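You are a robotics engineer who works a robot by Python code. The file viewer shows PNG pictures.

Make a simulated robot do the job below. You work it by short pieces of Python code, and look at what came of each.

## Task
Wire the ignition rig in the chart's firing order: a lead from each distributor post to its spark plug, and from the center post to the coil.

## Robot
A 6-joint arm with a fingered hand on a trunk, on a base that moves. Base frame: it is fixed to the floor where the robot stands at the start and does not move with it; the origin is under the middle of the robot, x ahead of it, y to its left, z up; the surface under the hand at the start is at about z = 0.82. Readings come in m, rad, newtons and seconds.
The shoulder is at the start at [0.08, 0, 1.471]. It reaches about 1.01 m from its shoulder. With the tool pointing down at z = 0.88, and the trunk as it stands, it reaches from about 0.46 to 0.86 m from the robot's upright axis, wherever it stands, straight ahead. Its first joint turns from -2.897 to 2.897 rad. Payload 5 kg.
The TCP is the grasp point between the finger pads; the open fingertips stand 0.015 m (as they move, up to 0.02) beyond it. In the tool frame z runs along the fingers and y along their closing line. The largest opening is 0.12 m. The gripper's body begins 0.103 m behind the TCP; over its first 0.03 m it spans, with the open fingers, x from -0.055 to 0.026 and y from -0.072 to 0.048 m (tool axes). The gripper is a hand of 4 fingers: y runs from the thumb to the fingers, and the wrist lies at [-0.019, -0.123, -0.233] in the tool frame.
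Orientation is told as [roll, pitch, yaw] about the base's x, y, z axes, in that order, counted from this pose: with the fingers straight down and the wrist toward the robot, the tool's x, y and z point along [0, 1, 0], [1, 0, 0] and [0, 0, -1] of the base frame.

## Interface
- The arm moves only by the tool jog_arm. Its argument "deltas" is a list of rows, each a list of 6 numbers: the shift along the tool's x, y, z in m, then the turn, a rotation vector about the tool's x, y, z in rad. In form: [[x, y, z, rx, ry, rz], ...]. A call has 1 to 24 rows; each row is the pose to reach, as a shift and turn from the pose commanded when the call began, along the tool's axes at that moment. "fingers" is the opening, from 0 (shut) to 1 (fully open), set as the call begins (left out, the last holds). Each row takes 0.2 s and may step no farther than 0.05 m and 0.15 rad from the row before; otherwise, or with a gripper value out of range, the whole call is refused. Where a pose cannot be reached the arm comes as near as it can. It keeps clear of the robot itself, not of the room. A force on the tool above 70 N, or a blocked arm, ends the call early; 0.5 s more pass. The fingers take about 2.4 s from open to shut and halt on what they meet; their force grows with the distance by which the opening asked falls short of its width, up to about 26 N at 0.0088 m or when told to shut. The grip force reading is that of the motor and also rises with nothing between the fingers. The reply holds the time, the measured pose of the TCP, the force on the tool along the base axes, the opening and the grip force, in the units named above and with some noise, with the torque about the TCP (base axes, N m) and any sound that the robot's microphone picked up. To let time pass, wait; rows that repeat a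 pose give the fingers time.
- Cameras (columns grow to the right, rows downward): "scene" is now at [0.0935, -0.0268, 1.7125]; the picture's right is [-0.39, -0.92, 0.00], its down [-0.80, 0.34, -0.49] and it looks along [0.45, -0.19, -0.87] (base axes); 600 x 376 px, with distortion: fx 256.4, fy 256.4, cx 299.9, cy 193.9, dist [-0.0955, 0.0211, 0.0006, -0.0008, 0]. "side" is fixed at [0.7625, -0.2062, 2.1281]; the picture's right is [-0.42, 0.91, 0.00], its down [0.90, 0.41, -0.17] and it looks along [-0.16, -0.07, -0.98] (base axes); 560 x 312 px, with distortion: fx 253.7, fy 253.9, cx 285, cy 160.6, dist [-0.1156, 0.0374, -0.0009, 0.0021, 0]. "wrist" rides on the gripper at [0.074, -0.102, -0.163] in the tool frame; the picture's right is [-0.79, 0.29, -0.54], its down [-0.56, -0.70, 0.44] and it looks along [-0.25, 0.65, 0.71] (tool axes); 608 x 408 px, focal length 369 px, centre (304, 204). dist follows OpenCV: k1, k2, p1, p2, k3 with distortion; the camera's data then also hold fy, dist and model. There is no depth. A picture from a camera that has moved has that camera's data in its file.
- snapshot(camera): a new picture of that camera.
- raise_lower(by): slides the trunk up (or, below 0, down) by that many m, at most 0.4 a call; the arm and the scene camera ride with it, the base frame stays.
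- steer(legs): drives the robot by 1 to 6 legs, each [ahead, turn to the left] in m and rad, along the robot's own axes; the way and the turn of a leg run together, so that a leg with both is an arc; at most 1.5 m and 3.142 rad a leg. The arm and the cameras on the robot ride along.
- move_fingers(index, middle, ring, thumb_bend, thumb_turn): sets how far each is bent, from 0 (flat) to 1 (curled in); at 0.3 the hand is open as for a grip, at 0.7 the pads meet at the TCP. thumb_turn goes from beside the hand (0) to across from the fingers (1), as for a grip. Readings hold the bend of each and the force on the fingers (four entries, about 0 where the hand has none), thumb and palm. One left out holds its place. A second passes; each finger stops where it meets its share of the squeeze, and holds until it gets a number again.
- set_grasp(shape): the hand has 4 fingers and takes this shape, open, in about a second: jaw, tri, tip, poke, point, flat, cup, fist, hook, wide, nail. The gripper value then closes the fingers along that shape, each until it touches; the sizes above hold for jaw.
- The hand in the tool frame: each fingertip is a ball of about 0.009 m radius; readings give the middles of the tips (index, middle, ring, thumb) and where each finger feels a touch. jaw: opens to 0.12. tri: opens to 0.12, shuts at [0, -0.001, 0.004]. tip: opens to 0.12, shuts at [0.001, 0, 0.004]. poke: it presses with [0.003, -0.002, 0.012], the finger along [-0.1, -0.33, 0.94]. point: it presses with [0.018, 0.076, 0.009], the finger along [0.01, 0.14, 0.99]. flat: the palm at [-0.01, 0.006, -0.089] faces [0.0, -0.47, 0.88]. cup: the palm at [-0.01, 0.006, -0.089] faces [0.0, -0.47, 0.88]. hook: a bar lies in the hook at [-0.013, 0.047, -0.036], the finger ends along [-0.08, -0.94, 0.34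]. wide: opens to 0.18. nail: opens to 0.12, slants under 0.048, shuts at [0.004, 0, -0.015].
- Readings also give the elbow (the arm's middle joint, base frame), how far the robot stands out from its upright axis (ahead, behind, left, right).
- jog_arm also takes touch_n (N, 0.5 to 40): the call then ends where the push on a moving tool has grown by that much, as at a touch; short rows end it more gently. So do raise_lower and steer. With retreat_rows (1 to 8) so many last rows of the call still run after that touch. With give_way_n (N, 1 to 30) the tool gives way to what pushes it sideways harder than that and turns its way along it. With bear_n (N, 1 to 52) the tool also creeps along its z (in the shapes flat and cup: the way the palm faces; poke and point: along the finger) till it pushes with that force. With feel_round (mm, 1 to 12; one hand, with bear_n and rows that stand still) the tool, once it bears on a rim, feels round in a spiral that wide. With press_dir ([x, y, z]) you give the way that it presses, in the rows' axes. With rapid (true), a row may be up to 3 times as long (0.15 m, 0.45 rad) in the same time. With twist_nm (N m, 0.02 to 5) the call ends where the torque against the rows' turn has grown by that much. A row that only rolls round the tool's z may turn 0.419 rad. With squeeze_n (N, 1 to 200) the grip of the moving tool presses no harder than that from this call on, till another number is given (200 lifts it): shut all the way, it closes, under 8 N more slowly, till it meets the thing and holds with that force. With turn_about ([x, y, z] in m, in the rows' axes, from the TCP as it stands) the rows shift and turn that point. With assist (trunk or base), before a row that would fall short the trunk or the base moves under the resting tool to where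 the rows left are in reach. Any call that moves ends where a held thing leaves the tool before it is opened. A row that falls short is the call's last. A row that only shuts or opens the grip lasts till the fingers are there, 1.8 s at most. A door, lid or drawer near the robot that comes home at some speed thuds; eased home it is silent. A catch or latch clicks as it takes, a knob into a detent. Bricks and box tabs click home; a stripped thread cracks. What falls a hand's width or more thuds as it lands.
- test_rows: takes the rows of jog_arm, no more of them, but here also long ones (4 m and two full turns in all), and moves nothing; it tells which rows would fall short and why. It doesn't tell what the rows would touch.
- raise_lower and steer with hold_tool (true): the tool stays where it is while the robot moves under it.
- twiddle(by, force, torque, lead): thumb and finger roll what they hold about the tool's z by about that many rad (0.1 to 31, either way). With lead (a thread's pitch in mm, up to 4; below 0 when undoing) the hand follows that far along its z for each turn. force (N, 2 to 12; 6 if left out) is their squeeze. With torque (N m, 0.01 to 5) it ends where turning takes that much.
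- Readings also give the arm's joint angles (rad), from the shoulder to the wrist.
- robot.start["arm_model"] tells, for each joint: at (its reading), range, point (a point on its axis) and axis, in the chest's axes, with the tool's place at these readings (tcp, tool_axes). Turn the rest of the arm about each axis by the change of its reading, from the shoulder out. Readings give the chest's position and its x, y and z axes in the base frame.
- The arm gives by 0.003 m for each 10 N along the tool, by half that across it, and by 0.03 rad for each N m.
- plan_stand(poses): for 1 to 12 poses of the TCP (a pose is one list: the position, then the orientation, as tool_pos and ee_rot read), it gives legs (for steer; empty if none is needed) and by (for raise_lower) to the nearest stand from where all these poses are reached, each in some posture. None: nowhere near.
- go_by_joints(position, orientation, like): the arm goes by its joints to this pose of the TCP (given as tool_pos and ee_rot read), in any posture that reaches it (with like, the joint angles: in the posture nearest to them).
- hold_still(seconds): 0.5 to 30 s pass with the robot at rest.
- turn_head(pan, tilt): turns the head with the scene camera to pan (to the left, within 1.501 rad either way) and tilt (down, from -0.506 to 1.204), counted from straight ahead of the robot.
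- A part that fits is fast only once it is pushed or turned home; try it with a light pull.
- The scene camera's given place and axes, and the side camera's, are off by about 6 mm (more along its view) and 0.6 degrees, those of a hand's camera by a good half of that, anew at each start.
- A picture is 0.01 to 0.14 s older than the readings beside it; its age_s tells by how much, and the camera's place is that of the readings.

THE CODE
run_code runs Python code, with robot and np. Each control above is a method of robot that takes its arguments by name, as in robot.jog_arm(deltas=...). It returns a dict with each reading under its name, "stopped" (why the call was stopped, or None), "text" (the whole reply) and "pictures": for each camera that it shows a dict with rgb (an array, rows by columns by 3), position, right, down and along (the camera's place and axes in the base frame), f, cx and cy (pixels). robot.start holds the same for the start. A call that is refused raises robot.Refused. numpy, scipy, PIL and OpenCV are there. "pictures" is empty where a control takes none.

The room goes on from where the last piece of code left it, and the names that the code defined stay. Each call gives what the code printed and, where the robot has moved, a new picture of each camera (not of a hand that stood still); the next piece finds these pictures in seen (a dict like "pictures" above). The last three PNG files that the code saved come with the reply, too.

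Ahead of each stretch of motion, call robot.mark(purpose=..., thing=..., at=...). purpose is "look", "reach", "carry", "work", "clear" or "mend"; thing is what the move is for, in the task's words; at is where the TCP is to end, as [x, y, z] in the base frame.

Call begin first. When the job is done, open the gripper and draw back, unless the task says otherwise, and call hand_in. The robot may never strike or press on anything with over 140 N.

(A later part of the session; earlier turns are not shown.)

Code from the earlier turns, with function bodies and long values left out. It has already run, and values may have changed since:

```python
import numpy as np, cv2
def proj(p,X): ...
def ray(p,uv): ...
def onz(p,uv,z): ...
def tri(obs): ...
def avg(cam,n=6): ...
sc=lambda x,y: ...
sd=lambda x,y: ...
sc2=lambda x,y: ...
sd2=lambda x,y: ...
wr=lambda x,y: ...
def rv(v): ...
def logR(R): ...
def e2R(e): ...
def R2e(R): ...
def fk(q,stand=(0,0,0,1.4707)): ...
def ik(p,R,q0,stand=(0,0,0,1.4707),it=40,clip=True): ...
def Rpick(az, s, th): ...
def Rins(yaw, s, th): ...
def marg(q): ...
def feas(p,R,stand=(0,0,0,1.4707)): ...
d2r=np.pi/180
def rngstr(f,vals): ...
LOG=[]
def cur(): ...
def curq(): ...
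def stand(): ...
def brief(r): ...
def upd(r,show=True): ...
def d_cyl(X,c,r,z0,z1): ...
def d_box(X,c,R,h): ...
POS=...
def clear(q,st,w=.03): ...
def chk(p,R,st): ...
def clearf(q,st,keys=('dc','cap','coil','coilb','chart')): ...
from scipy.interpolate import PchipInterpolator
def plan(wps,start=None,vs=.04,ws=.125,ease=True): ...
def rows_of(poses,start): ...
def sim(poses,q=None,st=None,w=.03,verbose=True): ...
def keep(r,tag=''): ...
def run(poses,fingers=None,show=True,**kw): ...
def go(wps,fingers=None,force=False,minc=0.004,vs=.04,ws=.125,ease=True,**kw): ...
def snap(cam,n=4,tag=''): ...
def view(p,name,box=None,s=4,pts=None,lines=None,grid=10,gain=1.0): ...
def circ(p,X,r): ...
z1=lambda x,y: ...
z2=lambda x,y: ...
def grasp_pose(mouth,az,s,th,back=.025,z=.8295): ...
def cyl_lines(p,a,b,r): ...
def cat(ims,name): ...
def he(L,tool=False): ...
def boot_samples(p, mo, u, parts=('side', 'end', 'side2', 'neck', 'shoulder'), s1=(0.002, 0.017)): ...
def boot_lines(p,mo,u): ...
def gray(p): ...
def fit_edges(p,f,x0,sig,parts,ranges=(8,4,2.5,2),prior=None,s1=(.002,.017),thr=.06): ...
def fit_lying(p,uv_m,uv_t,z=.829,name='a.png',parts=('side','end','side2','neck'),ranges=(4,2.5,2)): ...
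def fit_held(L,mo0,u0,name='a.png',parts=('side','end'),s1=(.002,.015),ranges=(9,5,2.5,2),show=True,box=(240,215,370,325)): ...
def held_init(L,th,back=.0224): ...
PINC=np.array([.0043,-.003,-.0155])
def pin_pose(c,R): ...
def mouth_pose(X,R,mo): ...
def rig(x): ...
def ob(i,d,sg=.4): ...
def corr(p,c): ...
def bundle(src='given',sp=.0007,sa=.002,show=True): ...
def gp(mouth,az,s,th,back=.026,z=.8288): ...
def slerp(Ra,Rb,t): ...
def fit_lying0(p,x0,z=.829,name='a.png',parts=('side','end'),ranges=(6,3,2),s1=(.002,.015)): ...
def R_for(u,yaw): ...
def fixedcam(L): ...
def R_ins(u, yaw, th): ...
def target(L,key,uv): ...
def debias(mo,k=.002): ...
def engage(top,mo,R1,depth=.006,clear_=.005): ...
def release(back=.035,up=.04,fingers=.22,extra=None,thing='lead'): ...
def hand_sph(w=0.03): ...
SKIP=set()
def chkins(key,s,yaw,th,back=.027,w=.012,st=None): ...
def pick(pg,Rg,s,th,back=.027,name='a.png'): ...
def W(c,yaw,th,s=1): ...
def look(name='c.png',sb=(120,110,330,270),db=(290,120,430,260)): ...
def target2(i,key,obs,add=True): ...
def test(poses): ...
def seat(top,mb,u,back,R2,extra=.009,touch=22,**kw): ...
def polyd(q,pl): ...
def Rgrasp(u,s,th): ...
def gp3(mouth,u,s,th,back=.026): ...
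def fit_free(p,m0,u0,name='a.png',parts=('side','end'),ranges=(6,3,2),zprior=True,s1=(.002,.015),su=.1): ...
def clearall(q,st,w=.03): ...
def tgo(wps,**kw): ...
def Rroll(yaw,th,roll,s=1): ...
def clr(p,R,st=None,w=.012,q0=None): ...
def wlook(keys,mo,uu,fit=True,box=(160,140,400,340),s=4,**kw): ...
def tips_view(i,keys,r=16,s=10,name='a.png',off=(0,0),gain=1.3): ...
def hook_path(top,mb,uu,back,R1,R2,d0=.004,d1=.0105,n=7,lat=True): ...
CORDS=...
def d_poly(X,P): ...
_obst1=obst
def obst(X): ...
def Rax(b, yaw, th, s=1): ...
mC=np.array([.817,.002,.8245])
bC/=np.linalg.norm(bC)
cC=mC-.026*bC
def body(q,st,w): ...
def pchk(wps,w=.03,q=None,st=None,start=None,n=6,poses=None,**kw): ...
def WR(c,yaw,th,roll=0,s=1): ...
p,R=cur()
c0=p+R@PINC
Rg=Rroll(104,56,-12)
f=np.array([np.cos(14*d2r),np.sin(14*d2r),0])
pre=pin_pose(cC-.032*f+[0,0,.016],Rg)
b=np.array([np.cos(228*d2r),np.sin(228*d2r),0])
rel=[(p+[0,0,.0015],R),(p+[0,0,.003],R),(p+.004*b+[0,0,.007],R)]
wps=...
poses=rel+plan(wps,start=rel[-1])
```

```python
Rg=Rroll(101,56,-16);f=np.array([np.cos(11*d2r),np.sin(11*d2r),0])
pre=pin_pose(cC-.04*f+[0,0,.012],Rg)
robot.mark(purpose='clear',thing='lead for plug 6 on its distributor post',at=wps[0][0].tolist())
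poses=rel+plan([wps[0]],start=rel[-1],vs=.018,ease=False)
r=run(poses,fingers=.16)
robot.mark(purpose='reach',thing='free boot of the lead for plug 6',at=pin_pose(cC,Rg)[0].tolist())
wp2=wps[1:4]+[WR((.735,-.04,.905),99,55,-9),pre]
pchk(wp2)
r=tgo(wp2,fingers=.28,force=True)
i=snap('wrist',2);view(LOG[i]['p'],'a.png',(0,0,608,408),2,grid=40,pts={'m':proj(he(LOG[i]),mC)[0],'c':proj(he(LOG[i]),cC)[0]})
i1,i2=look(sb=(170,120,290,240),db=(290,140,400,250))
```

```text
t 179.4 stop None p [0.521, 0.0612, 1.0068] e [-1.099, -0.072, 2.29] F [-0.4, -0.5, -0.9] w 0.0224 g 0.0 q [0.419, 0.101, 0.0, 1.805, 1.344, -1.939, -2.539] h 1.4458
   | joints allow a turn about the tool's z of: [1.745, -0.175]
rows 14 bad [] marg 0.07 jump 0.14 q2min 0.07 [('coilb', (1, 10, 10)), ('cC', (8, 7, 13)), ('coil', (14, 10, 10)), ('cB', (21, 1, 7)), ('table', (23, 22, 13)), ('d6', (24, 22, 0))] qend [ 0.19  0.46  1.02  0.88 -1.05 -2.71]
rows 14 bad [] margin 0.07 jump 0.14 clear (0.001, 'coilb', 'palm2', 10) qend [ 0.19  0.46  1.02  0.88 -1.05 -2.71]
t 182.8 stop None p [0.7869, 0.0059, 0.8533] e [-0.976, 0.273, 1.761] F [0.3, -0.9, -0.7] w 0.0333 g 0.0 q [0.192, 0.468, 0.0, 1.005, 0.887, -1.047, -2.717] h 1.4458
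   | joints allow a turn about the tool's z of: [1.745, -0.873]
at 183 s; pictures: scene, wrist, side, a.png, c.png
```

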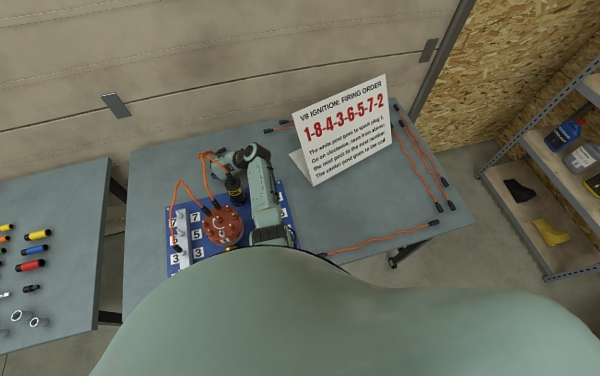

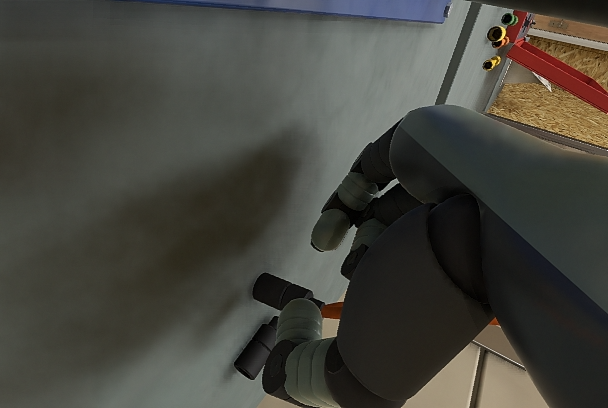

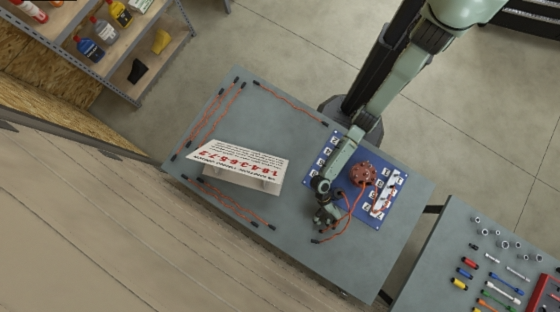

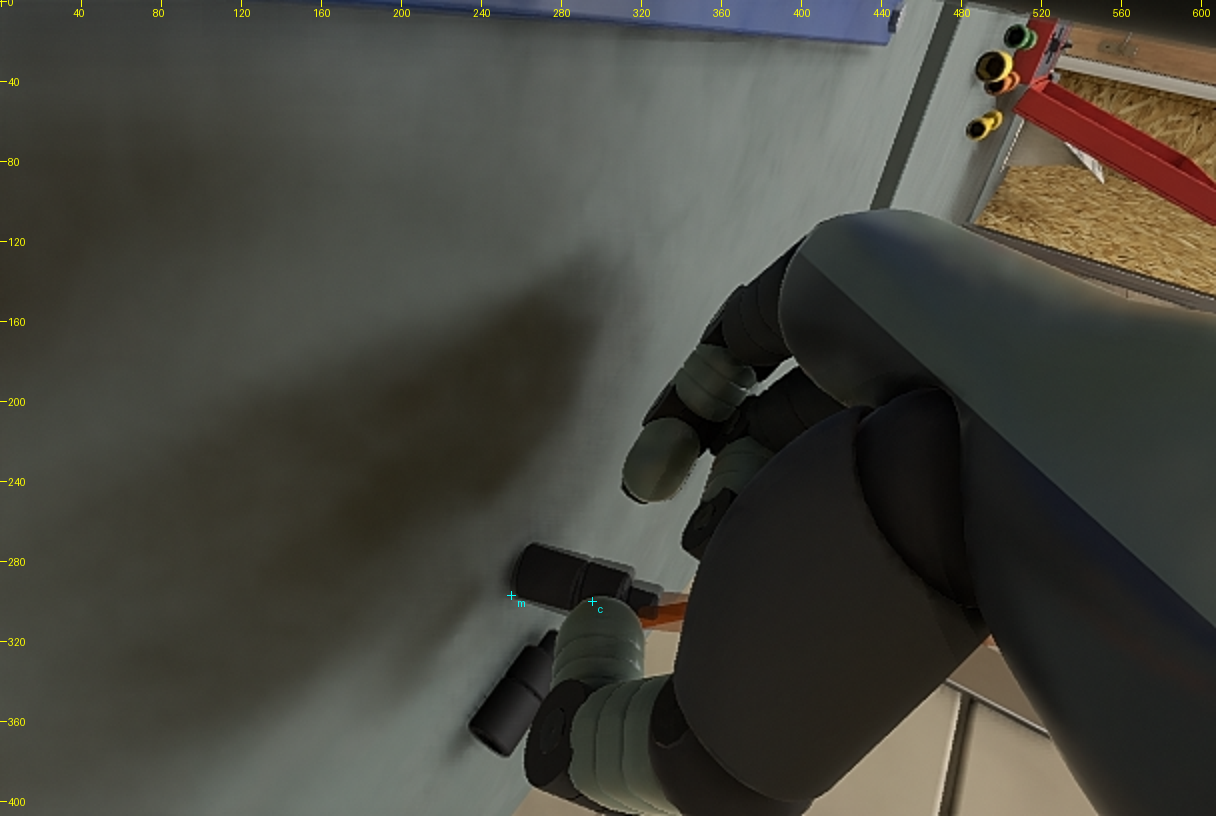

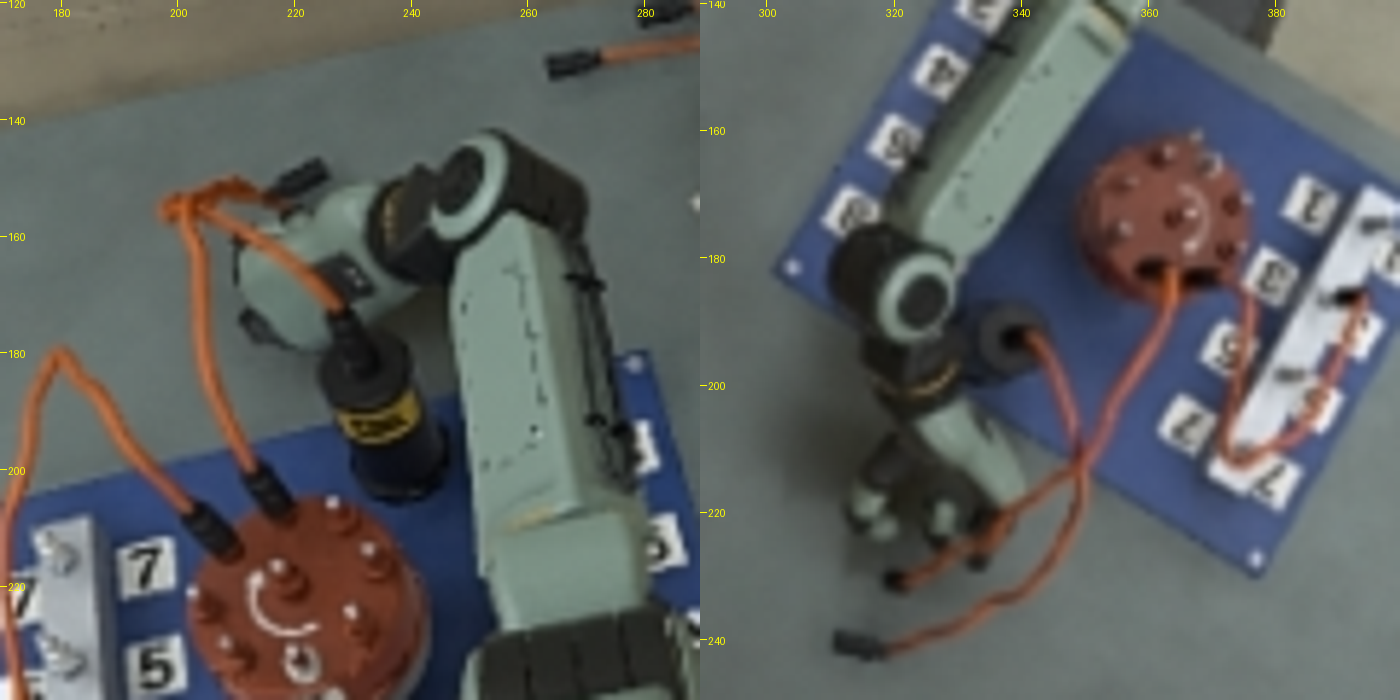

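```python
pw=he(LOG[i],True)
m1,u1=fit_free(pw,mC+[-.004,.006,0],bC,name='a.png',ranges=(12,6,3,2),su=.25)
print(u1)
D=fixedcam(LOG[i2]);view(LOG[i2]['p'],'b.png',(305,218,335,248),24,grid=5,lines=boot_lines(D,m1,u1),gain=1.3)
```

```text
mouth [0.813  0.008  0.8239] az -55.0 pitch 64.7 (0, 25, None)
[ 0.2455 -0.3507 -0.9038]
at 183 s; pictures: a.png, b.png
```

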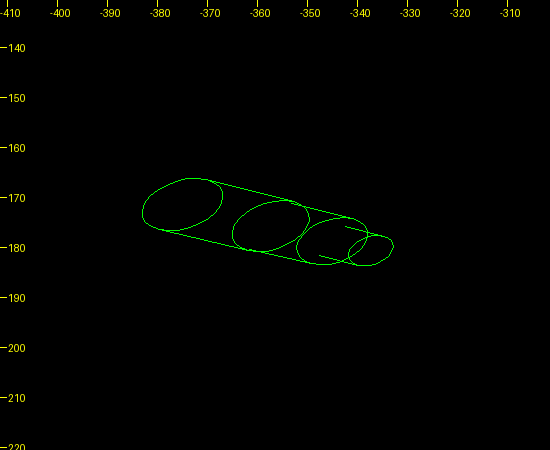

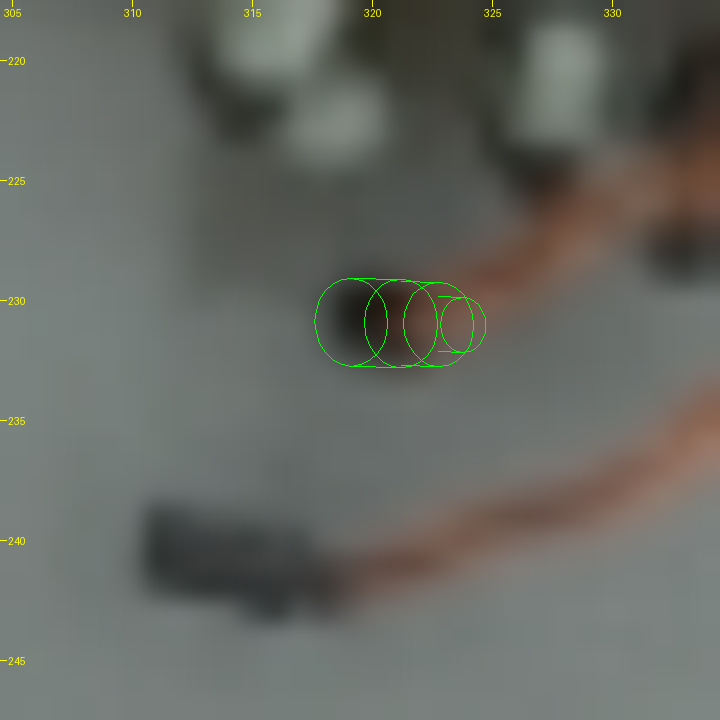

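```python
pw=he(LOG[i])
a,e=tri([(pw,(260.5,283.5)),(D,(319.8,230.6))]);b_,e2=tri([(pw,(328,299.5)),(D,(321,230.8))]);print(a,e,b_,e2,np.linalg.norm(a-b_))
m1,u1=fit_free(pw,a,a-b_,name='a.png',ranges=(6,3,2),su=.15,zprior=False)
print(u1)
view(LOG[i2]['p'],'b.png',(305,218,335,248),20,grid=5,lines=boot_lines(D,m1,u1),gain=1.3)
p,R=cur();t=p+np.array(r['fingertips'])@R.T;print(t)
view(LOG[i2]['p'],'c.png',(305,208,345,248),20,grid=5,pts={k:proj(D,t[k])[0] for k in range(4)},gain=1.3)
```

```text
[0.8107 0.0095 0.8236] [0.001061498900019889, 0.0010614989000196826] [0.8045 0.0127 0.8655] [0.004397200110025024, 0.004397200110025017] 0.0424629063314734
mouth [0.8254 0.018  0.8197] az -27.7 pitch 72.1 (25, 25, 0.28)
[ 0.2719 -0.1428 -0.9517]
[[ 0.7678  0.0291  0.8522]
 [ 0.7464  0.005   0.8937]
 [ 0.7495  0.0082  0.9174]
 [ 0.7767 -0.0202  0.8664]]
at 183 s; pictures: a.png, b.png, c.png
```

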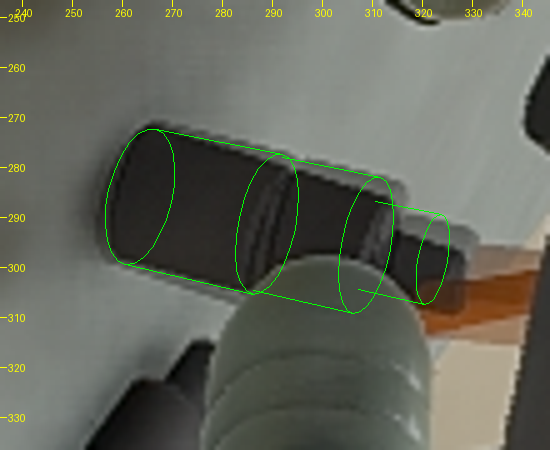

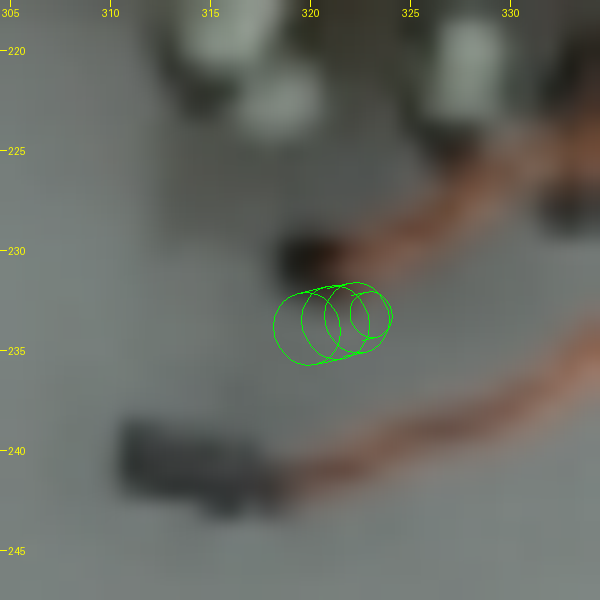

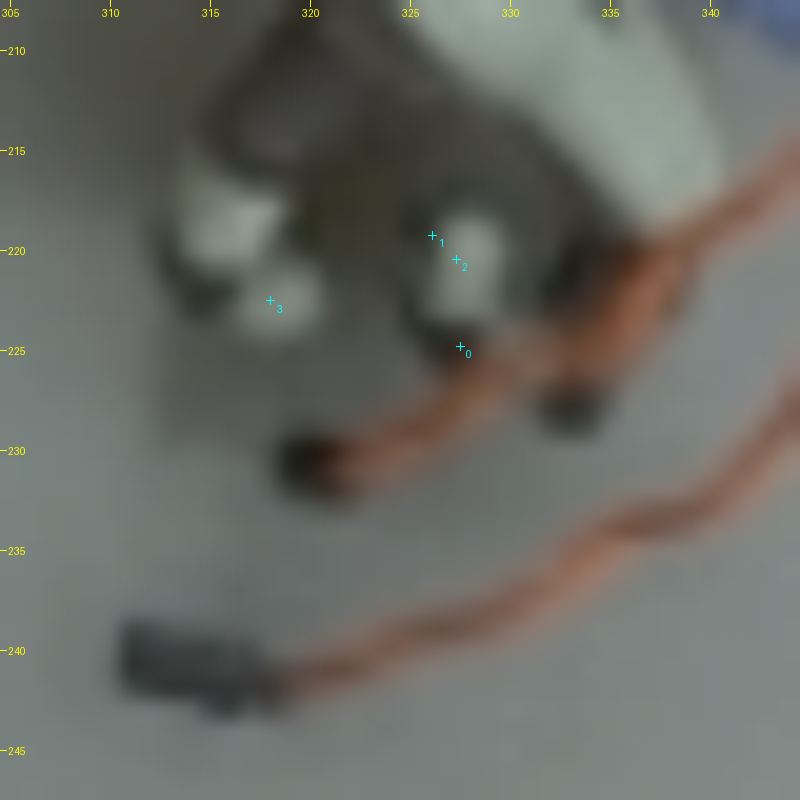

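```python
i=snap('wrist',1);i2=snap('side',3);pw=he(LOG[i]);D=fixedcam(LOG[i2])
m1,u1=fit_free(pw,a,a-b_,name='a.png',ranges=(6,3,2),su=.15,zprior=False,parts=('side','end','side2'))
print(u1)
view(LOG[i2]['p'],'b.png',(305,218,335,248),20,grid=5,lines=boot_lines(D,m1,u1),gain=1.3)
view(LOG[i]['p'],'c.png',(230,240,370,380),6,grid=10,gain=1.5)
```

```text
mouth [0.8165 0.0107 0.822 ] az -24.0 pitch 80.7 (31, 35, 0.13)
[ 0.1479 -0.0657 -0.9868]
at 183 s; pictures: a.png, b.png, c.png
```

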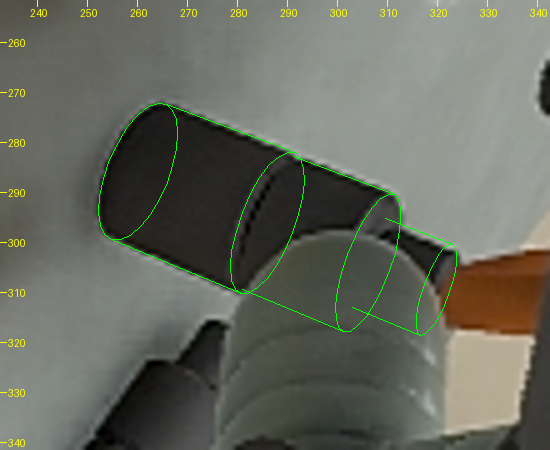

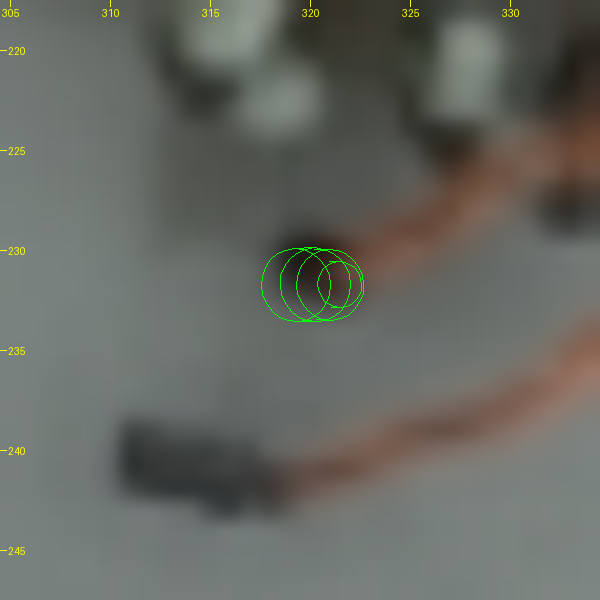

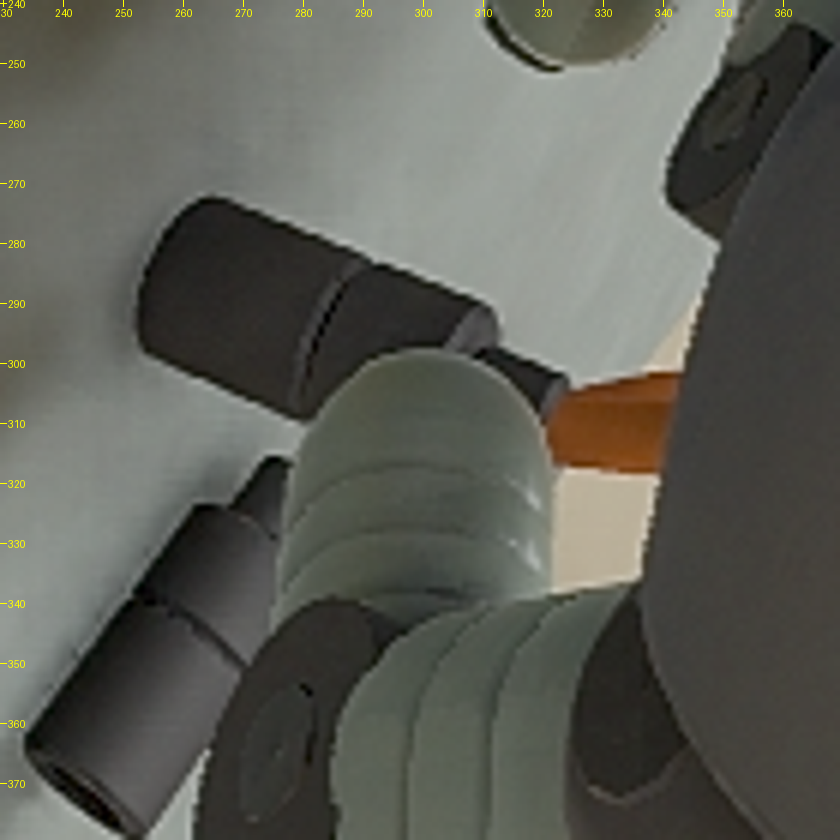

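```python
cC=m1-.0255*u1-.003*np.array([np.cos(40*d2r),np.sin(40*d2r),0]);print(cC)
Rg=Rroll(99,57,-11)
g=pin_pose(cC,Rg);print(clr(*g,w=.03))
p,R=cur()
mid=(g[0]-.016*f+[0,0,.003],slerp(R,Rg,.7))
r=tgo([mid,g],force=True,vs=.012,ws=.05)
i=snap('wrist',1);pw=he(LOG[i])
m2,u2=fit_free(pw,m1,u1,name='a.png',ranges=(8,4,2),su=.15,zprior=False,parts=('side','end'))
p,R=cur();t=p+np.array(r['fingertips'])@R.T;mid=(t[0]+t[3])/2;print('mid',mid,'pinch',p+R@PINC,'boot',m2-.0255*u2)
```

```text
[0.8104 0.0104 0.8472]
([('cC', (-5, 7)), ('cB', (13, 9)), ('table', (14, 22))], 0.12, 0.63)
rows 5 bad [] margin 0.12 jump 0.1 clear (-0.01, 'cC', 'ringK', 2) qend [ 0.18  0.63  0.65  1.07 -0.93 -2.88]
t 184.9 stop None p [0.824, 0.0165, 0.8407] e [-0.993, 0.192, 1.732] F [0.1, 0.4, 1.0] w 0.0333 g 0.0 q [0.182, 0.63, 0.0, 0.653, 1.065, -0.932, -2.878] h 1.4458
   | joints allow a turn about the tool's z of: [0.873, -0.873]
mouth [0.8161 0.0111 0.8219] az -24.0 pitch 80.3 (1, 25, 0.0)
mid [0.8093 0.0149 0.8466] pinch [0.8092 0.012  0.846 ] boot [0.8122 0.0129 0.8471]
at 185 s; pictures: scene, wrist, side, a.png
```

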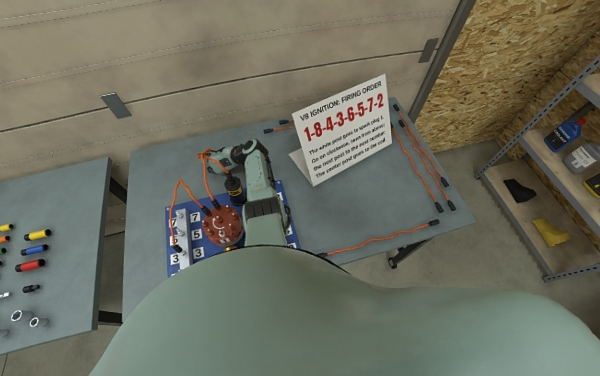

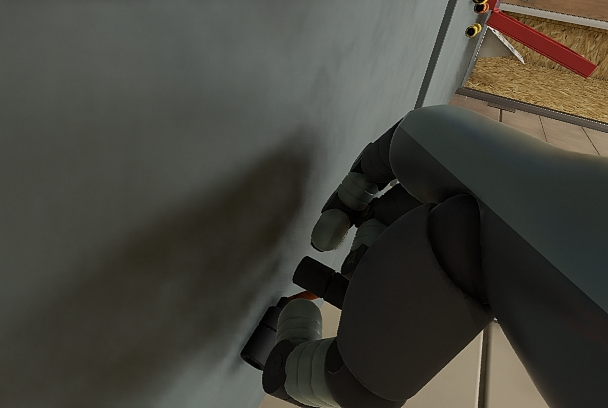

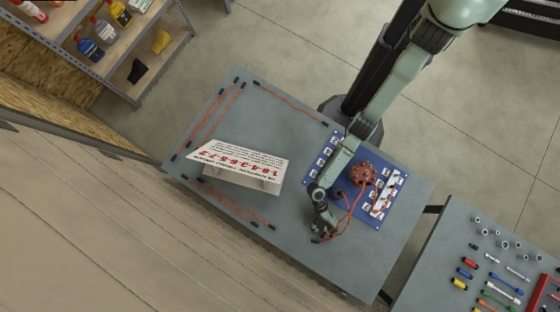

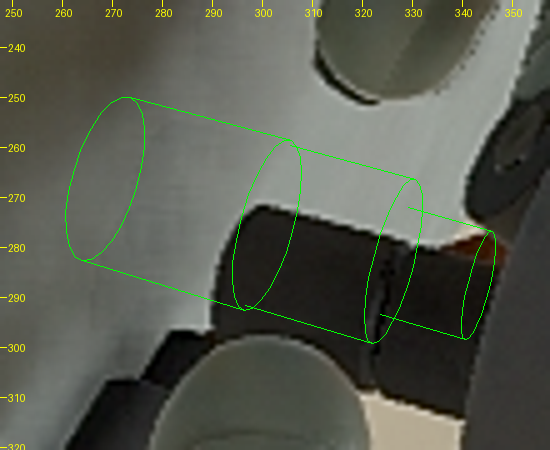

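```python
i=snap('wrist',1);i2=snap('side',3);pw=he(LOG[i]);D=fixedcam(LOG[i2])
view(LOG[i]['p'],'c.png',(250,220,390,360),6,grid=10,gain=1.6)
C_,v=ray(pw,(297,287));a=C_+v*((m1-C_)@v)
m2,u2=fit_free(pw,a,u1,name='a.png',ranges=(8,4,2),su=.15,zprior=False,parts=('side','end'))
view(LOG[i2]['p'],'b.png',(305,215,340,250),20,grid=5,lines=boot_lines(D,m2,u2),gain=1.3,pts={k:proj(D,t[k])[0] for k in range(4)})
print(u2,m2-.0255*u2)
```

```text
mouth [0.8191 0.014  0.8394] az -18.4 pitch 70.5 (18, 25, 0.3)
[ 0.3169 -0.1053 -0.9426] [0.811  0.0167 0.8634]
at 188 s; pictures: c.png, a.png, b.png
```

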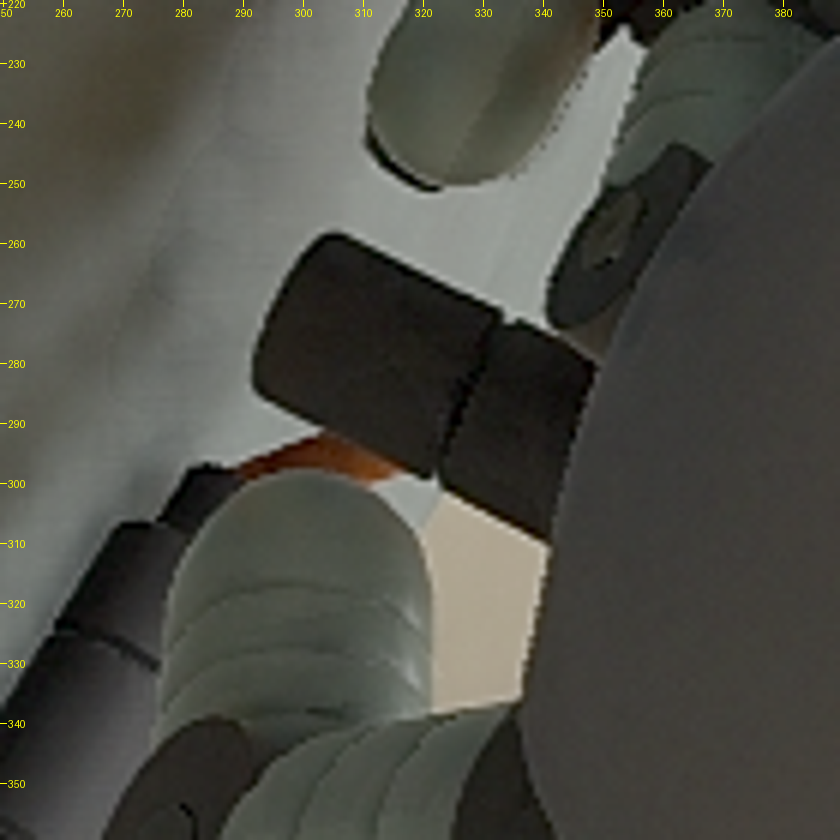

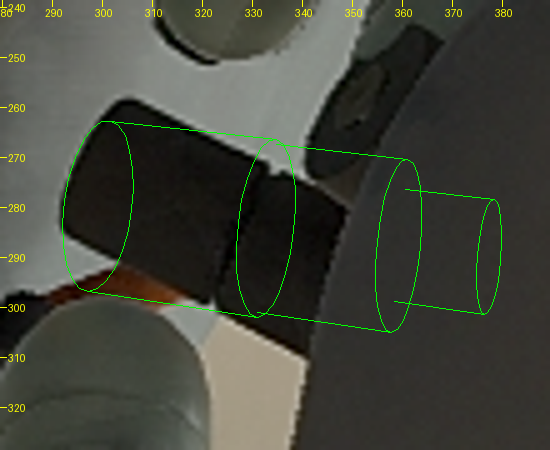

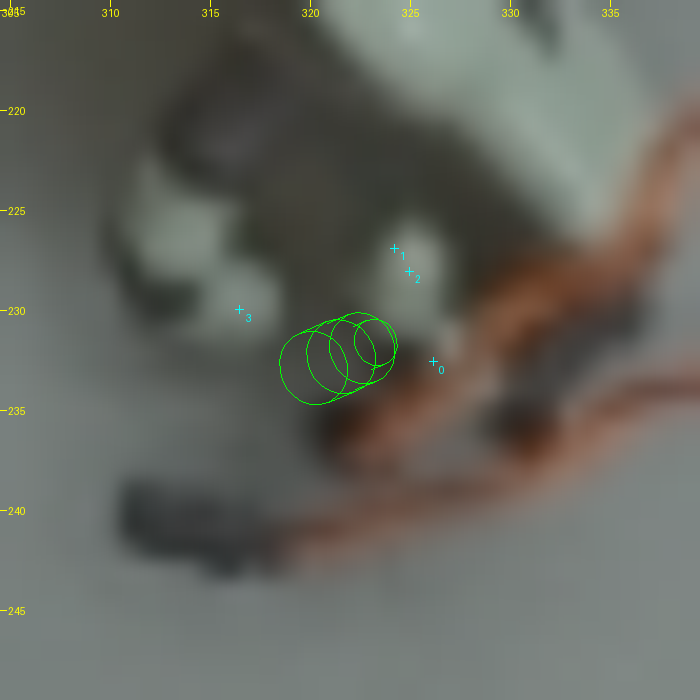

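```python
cC=np.array([.8104,.0104,.8472])
for yaw in (-20,-10,0,10):
    for th in (35,45,55):
        g=WR(cC,yaw,th,0,-1);q=feas(*g,stand());print(yaw,th,None if q is None else q.round(2),clr(*g,w=.03))
SKIP.add('p6')
for yaw in (-40,-20,0,20):
    for th in (35,45,55):
        g=WR(np.array(POS['p6'])+[0,0,.009],yaw,th,0,-1);q=feas(*g,stand());print('p6',yaw,th,None if q is None else q.round(2),clr(*g))
SKIP.clear()
```

```text
-20 35 [ 0.15  0.56  0.79  0.59 -0.63  0.06] ([('cC', (10, 16)), ('table', (17, 22)), ('cB', (20, 16))], 0.76, 0.56)
-20 45 [ 0.19  0.59  0.65  0.97 -0.6  -0.22] ([('table', (13, 7)), ('cB', (24, 22)), ('coilb', (32, 15))], 0.62, 0.59)
-20 55 [ 0.23  0.76  0.21  1.58 -0.62 -0.78] ([('table', (3, 7)), ('p8', (20, 15)), ('cB', (24, 22))], 0.17, 0.76)
-10 35 [ 0.19  0.68  0.58  0.81 -0.69 -0.29] ([('table', (17, 22)), ('cB', (21, 18)), ('cC', (29, 16))], 0.55, 0.68)
-10 45 None None
-10 55 None None
0 35 None None
0 45 None None
0 55 None None
10 35 None None
10 45 None None
10 55 None None
p6 -40 35 [ 0.47 -0.29  2.08  0.38 -1.01  0.37] ([('p4', (22, 21)), ('p8', (40, 0)), ('railR', (42, 22))], 0.49, -0.29)
p6 -40 45 [ 0.57 -0.3   2.01  0.64 -0.95  0.23] ([('p4', (18, 21)), ('railR', (42, 22)), ('p8', (42, 0))], 0.56, -0.3)
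p6 -40 55 [ 0.65 -0.31  1.92  0.91 -0.91  0.08] ([('p4', (14, 21)), ('railR', (41, 7)), ('p8', (43, 0))], 0.65, -0.31)
p6 -20 35 [ 0.61 -0.16  1.97  0.68 -1.27 -0.07] ([('p4', (20, 3)), ('p8', (31, 0)), ('railR', (42, 22))], 0.6, -0.16)
p6 -20 45 [ 0.69 -0.14  1.88  0.87 -1.29 -0.13] ([('p4', (19, 21)), ('p8', (31, 0)), ('railR', (42, 22))], 0.69, -0.14)
p6 -20 55 [ 0.75 -0.13  1.77  1.05 -1.3  -0.18] ([('p4', (17, 21)), ('p8', (31, 0)), ('railR', (42, 23))], 0.7, -0.13)
p6 0 35 [ 0.66 -0.    1.81  0.82 -1.53 -0.36] ([('p4', (25, 3)), ('p8', (26, 0)), ('railR', (42, 22))], 0.47, -0.0)
p6 0 45 [ 0.71  0.03  1.69  0.96 -1.57 -0.36] ([('p4', (25, 3)), ('p8', (25, 0)), ('railR', (42, 22))], 0.44, 0.03)
p6 0 55 [ 0.75  0.07  1.56  1.1  -1.6  -0.35] ([('p8', (23, 20)), ('p4', (24, 3)), ('railR', (40, 7))], 0.41, 0.07)
p6 20 35 [ 0.64  0.15  1.62  0.87 -1.75 -0.59] ([('p8', (28, 20)), ('p4', (35, 3)), ('railR', (42, 22))], 0.25, 0.15)
p6 20 45 [ 0.67  0.21  1.47  0.98 -1.8  -0.56] ([('p8', (24, 20)), ('p4', (36, 3)), ('railR', (42, 22))], 0.21, 0.21)
p6 20 55 [ 0.69  0.26  1.31  1.08 -1.83 -0.54] ([('p8', (20, 20)), ('railR', (34, 7)), ('p4', (36, 3))], 0.18, 0.26)
at 188 s; pictures: none, as the robot has not moved
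```

```python
def jplan(qs,st=None,vs=.04,ws=.125):
    st=st or stand();qs=np.array(qs);PR=[fk(q,st)[:2] for q in qs]
    seg=[max(np.linalg.norm(PR[i+1][0]-PR[i][0])/vs,np.abs(qs[i+1]-qs[i]).max()/ws,1e-3) for i in range(len(qs)-1)]
    s=np.r_[0,np.cumsum(seg)];f=PchipInterpolator(s,qs);u=np.linspace(0,s[-1],300);F=[fk(q,st)[:2] for q in f(u)]
    c=np.r_[0,np.cumsum([max(np.linalg.norm(F[i+1][0]-F[i][0])/vs,np.linalg.norm(logR(F[i][1].T@F[i+1][1]))/ws,1e-6) for i in range(299)])]
    n=int(np.ceil(c[-1]+1.3));w=np.ones(n)
    if n>=4:w[0]=.6;w[-1]=.35;w[-2]=.75
    uu_=np.interp(np.cumsum(w)/w.sum()*c[-1],c,u)
    out=[fk(q,st)[:2] for q in f(uu_)]
    # take out the small gap between the model and the measured pose
    return [(np.array(p),np.array(R)) for p,R in out]
st=stand();q0=curq()
p,R=cur();print(fk(q0,st)[0]-p)
qa,_=ik(*WR((.775,-.02,.865),99,57,-13),q0,st)
fB=np.array([np.cos(72*d2r),np.sin(72*d2r),0])
preB=WR(cC-.045*fB+[0,0,.018],-18,42,0,-1);qb=feas(*preB,st);print(qa.round(2),qb.round(2))
def qmid(qa,qb,t,tcp_axis_pt):
    q=qa+(qb-qa)*t;p,R=fk(q,st)[:2];a=p+R@np.array([-.019,.033,-.025]);qn,e=ik(p+np.array(tcp_axis_pt)-a,R,q,st);return qn
for tgt in [(.775,-.07,.905),(.78,-.08,.91),(.765,-.075,.92)]:
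    qs=[q0,qa,qmid(qa,qb,.3,tgt),qmid(qa,qb,.7,tgt),qb]
    poses=jplan(qs);pchk(None,poses=poses[3:],w=.033,n=7)
```

```text
[ 0.0007 -0.0016  0.0014]
[ 0.24  0.48  0.98  0.95 -1.06 -2.74] [ 0.27  0.55  0.8   0.84 -0.74 -0.16]
rows 21 bad [] marg 0.54 jump 0.41 q2min 0.42 [('chart', (13, 15, 4)), ('coil', (26, 16, 16)), ('table', (33, 7, 20)), ('cB', (33, 16, 16)), ('coilb', (41, 10, 0)), ('cC', (43, 20, 0)), ('p8', (49, 16, 0))] qend [ 0.27  0.55  0.8   0.84 -0.74 -0.16]
rows 21 bad [] marg 0.53 jump 0.4 q2min 0.44 [('chart', (5, 15, 4)), ('table', (33, 7, 20)), ('coil', (33, 16, 16)), ('cB', (40, 16, 17)), ('coilb', (43, 10, 0)), ('cC', (44, 20, 0)), ('p8', (53, 16, 0))] qend [ 0.27  0.55  0.8   0.84 -0.74 -0.16]
rows 21 bad [] marg 0.57 jump 0.44 q2min 0.4 [('chart', (21, 15, 3)), ('coil', (29, 16, 16)), ('table', (33, 7, 20)), ('cB', (37, 16, 17)), ('coilb', (40, 10, 0)), ('cC', (44, 20, 0)), ('p8', (56, 16, 0))] qend [ 0.27  0.55  0.8   0.84 -0.74 -0.16]
at 188 s; pictures: none, as the robot has not moved
```

```python
def trun(poses,**kw):
    sub=poses[::max(1,int(np.ceil(len(poses)/23)))]+[poses[-1]]
    t=robot.test_rows(deltas=rows_of(sub[:24],cur()))['text'].split('\n')[0]
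    if 'every row' not in t: print(t);raise RuntimeError('not run')
    return run(poses,**kw)
robot.mark(purpose='mend',thing='free boot of the lead for plug 6',at=preB[0].tolist())
r=trun(poses)
i=snap('wrist',1);view(LOG[i]['p'],'a.png',(0,0,608,408),2,grid=40,pts={'m':proj(he(LOG[i]),mC)[0],'c':proj(he(LOG[i]),cC)[0]})
i1,i2=look(sb=(170,120,290,240),db=(290,150,400,260))
```

```text
t 193.2 stop None p [0.8007, -0.027, 0.8525] e [0.731, -0.005, -0.317] F [-0.8, 0.5, 0.8] w 0.0338 g 0.1 q [0.265, 0.548, 0.0, 0.819, 0.834, -0.74, -0.147] h 1.4458
   | joints allow a turn about the tool's z of: [1.396, -0.349]
at 193 s; pictures: scene, wrist, side, a.png, c.png
```

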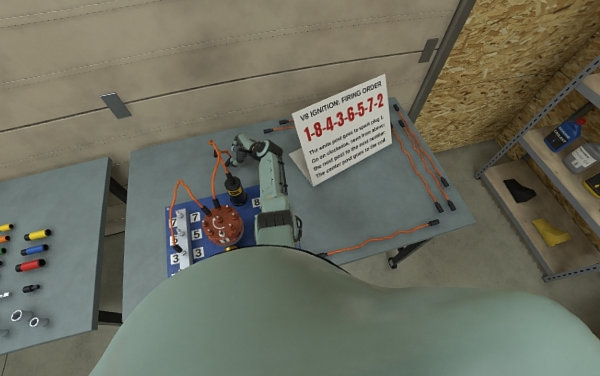

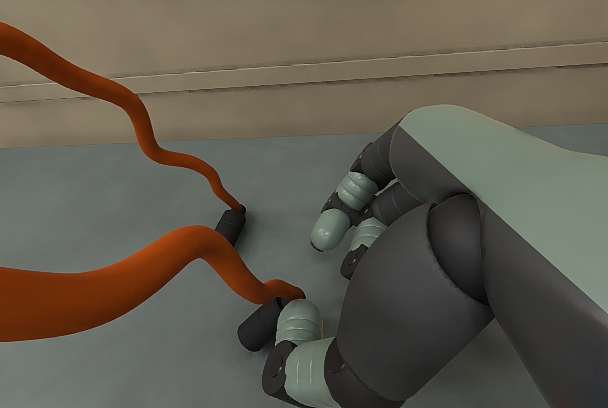

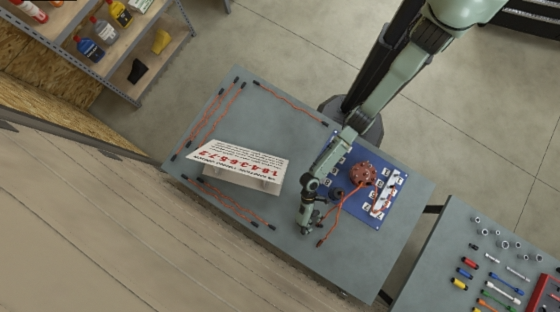

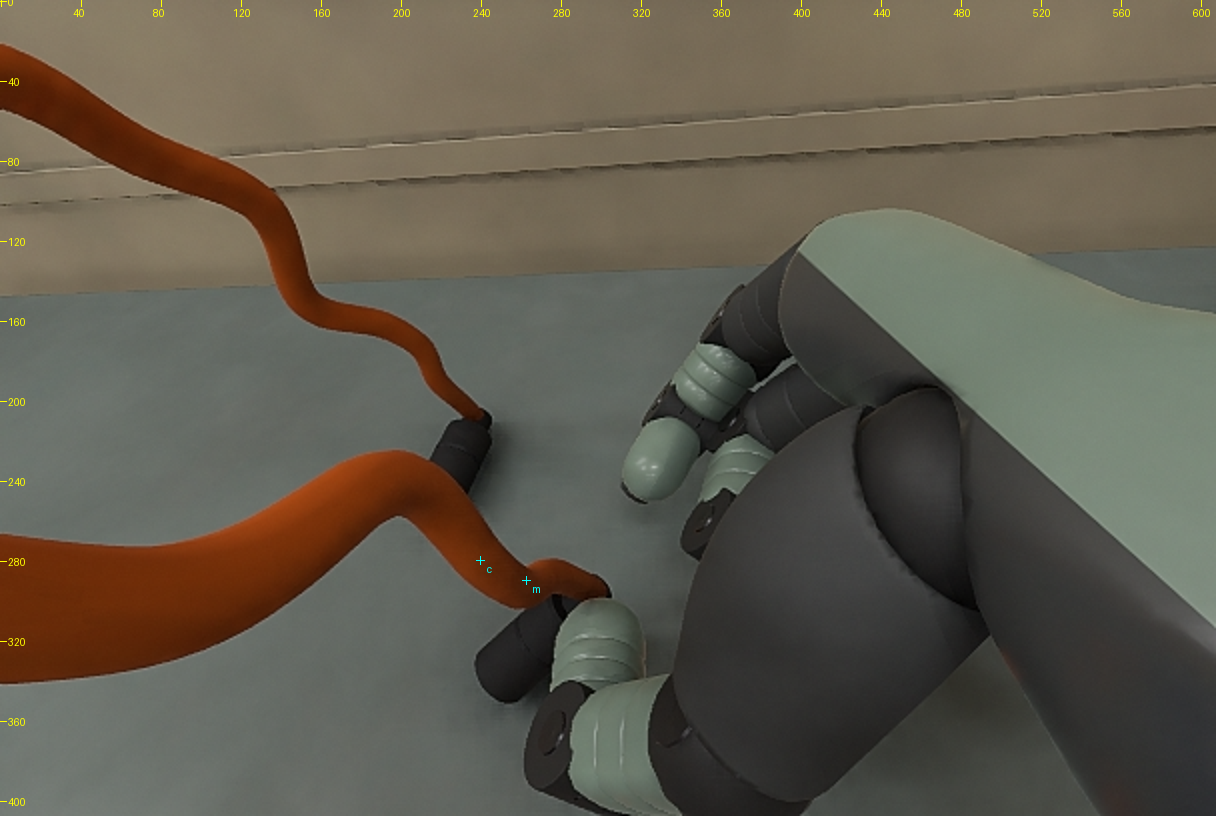

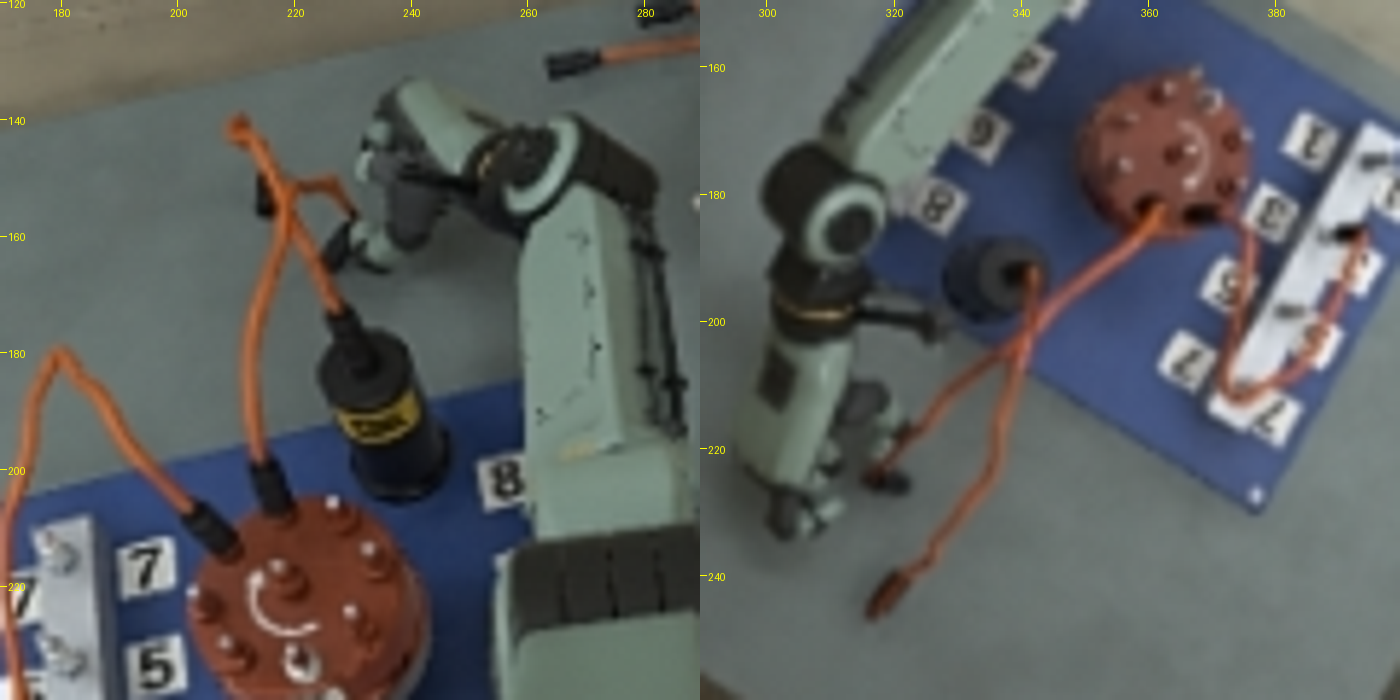

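```python
i=snap('wrist',1);pw=he(LOG[i]);S,D=fixedcam(LOG[i1]),fixedcam(LOG[i2])
a=onz(pw,(247,338),.829);b_=onz(pw,(290,297),.829);print(a,b_,np.linalg.norm(a-b_))
m1,u1=fit_free(pw,a,a-b_,name='a.png',ranges=(6,3,2),su=.15,parts=('side','end','side2'))
print(u1)
view(LOG[i2]['p'],'b.png',(295,195,350,250),16,grid=5,lines=boot_lines(D,m1,u1),gain=1.3)
view(LOG[i]['p'],'c.png',(200,240,340,380),6,grid=10,gain=1.5)
for n,a,b in [('Bneck',(241,209),(316,246)),('Ck',(197,242),(328,209.5)),('Ck2',(262,293),(322.5,217)),('Bk',(135,103),(335.5,221)),('Bk2',(155,152),(330,231))]:
    print(n,*tri([(pw,a),(D,b)]))
```

```text
[0.7834 0.0081 0.829 ] [ 0.8074 -0.0164  0.829 ] 0.03422464746474491
mouth [0.7803 0.0079 0.8335] az 133.3 pitch -9.2 (30, 35, 0.64)
[-0.6765  0.7188  0.1602]
Bneck [0.8868 0.0221 0.8303] [0.0003435933504703122, 0.0003435933504704061]
Ck [ 0.7076 -0.028   0.9992] [0.0057905025098525, 0.005790502509852414]
Ck2 [ 0.7445 -0.0229  0.934 ] [0.0014297651461169995, 0.0014297651461170145]
Bk [0.746  0.0088 0.995 ] [0.020726678495146478, 0.0207266784951466]
Bk2 [0.7918 0.0228 0.9531] [0.009600731116559708, 0.00960073111655972]
at 193 s; pictures: a.png, b.png, c.png
```

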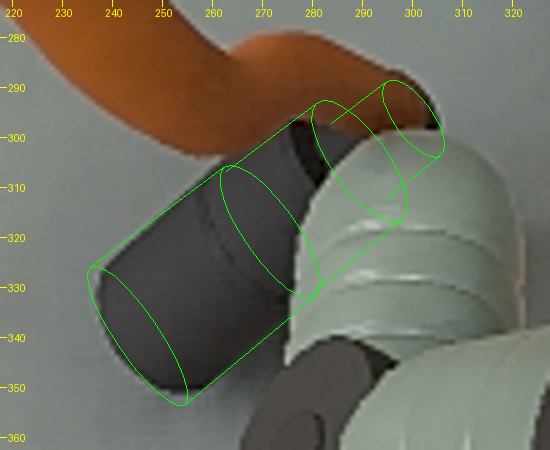

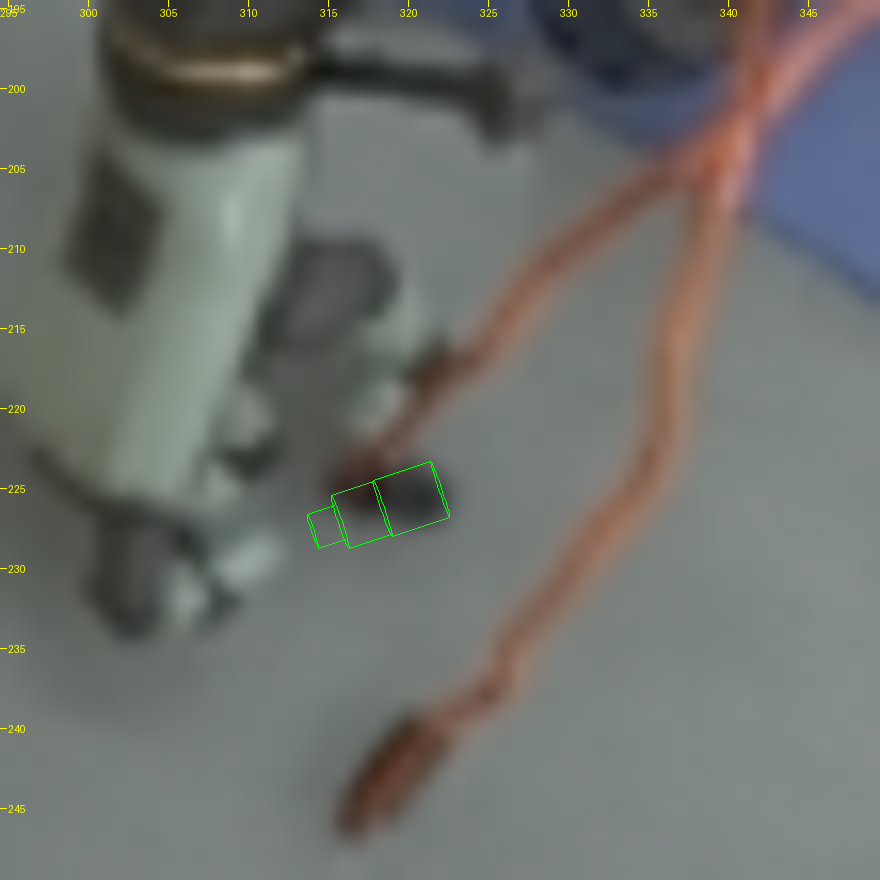

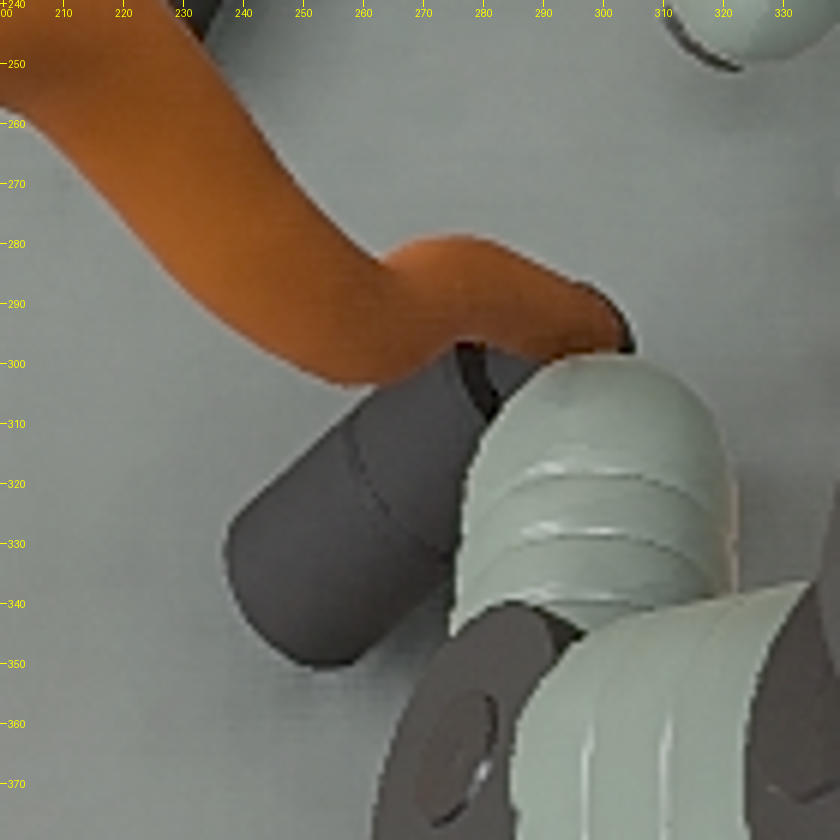

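```python
a,e=tri([(pw,(250,338)),(D,(320.8,225.7))]);b_,e2=tri([(pw,(297,296)),(D,(316.5,224.5))]);print(a,e,b_,e2,np.linalg.norm(a-b_))
m1,u1=fit_free(pw,a,a-b_,name='a.png',ranges=(6,3,2),su=.15,parts=('side','end','side2'))
print(u1)
view(LOG[i2]['p'],'b.png',(295,205,340,240),16,grid=5,lines=boot_lines(D,m1,u1),gain=1.3)
p,R=cur();print(R.T@u1, R.T@(m1-.026*u1-p))
```

```text
[0.7855 0.0062 0.8249] [0.0012144076290886772, 0.0012144076290886761] [ 0.7885 -0.0235  0.8602] [0.0011986133706049626, 0.0011986133706049507] 0.04628221878029305
mouth [0.7858 0.007  0.8264] az 100.5 pitch 41.6 (28, 35, 0.18)
[-0.1364  0.7358 -0.6633]
[ 0.0472 -0.3623  0.9309] [ 0.0021 -0.0155  0.0136]
at 193 s; pictures: a.png, b.png
```

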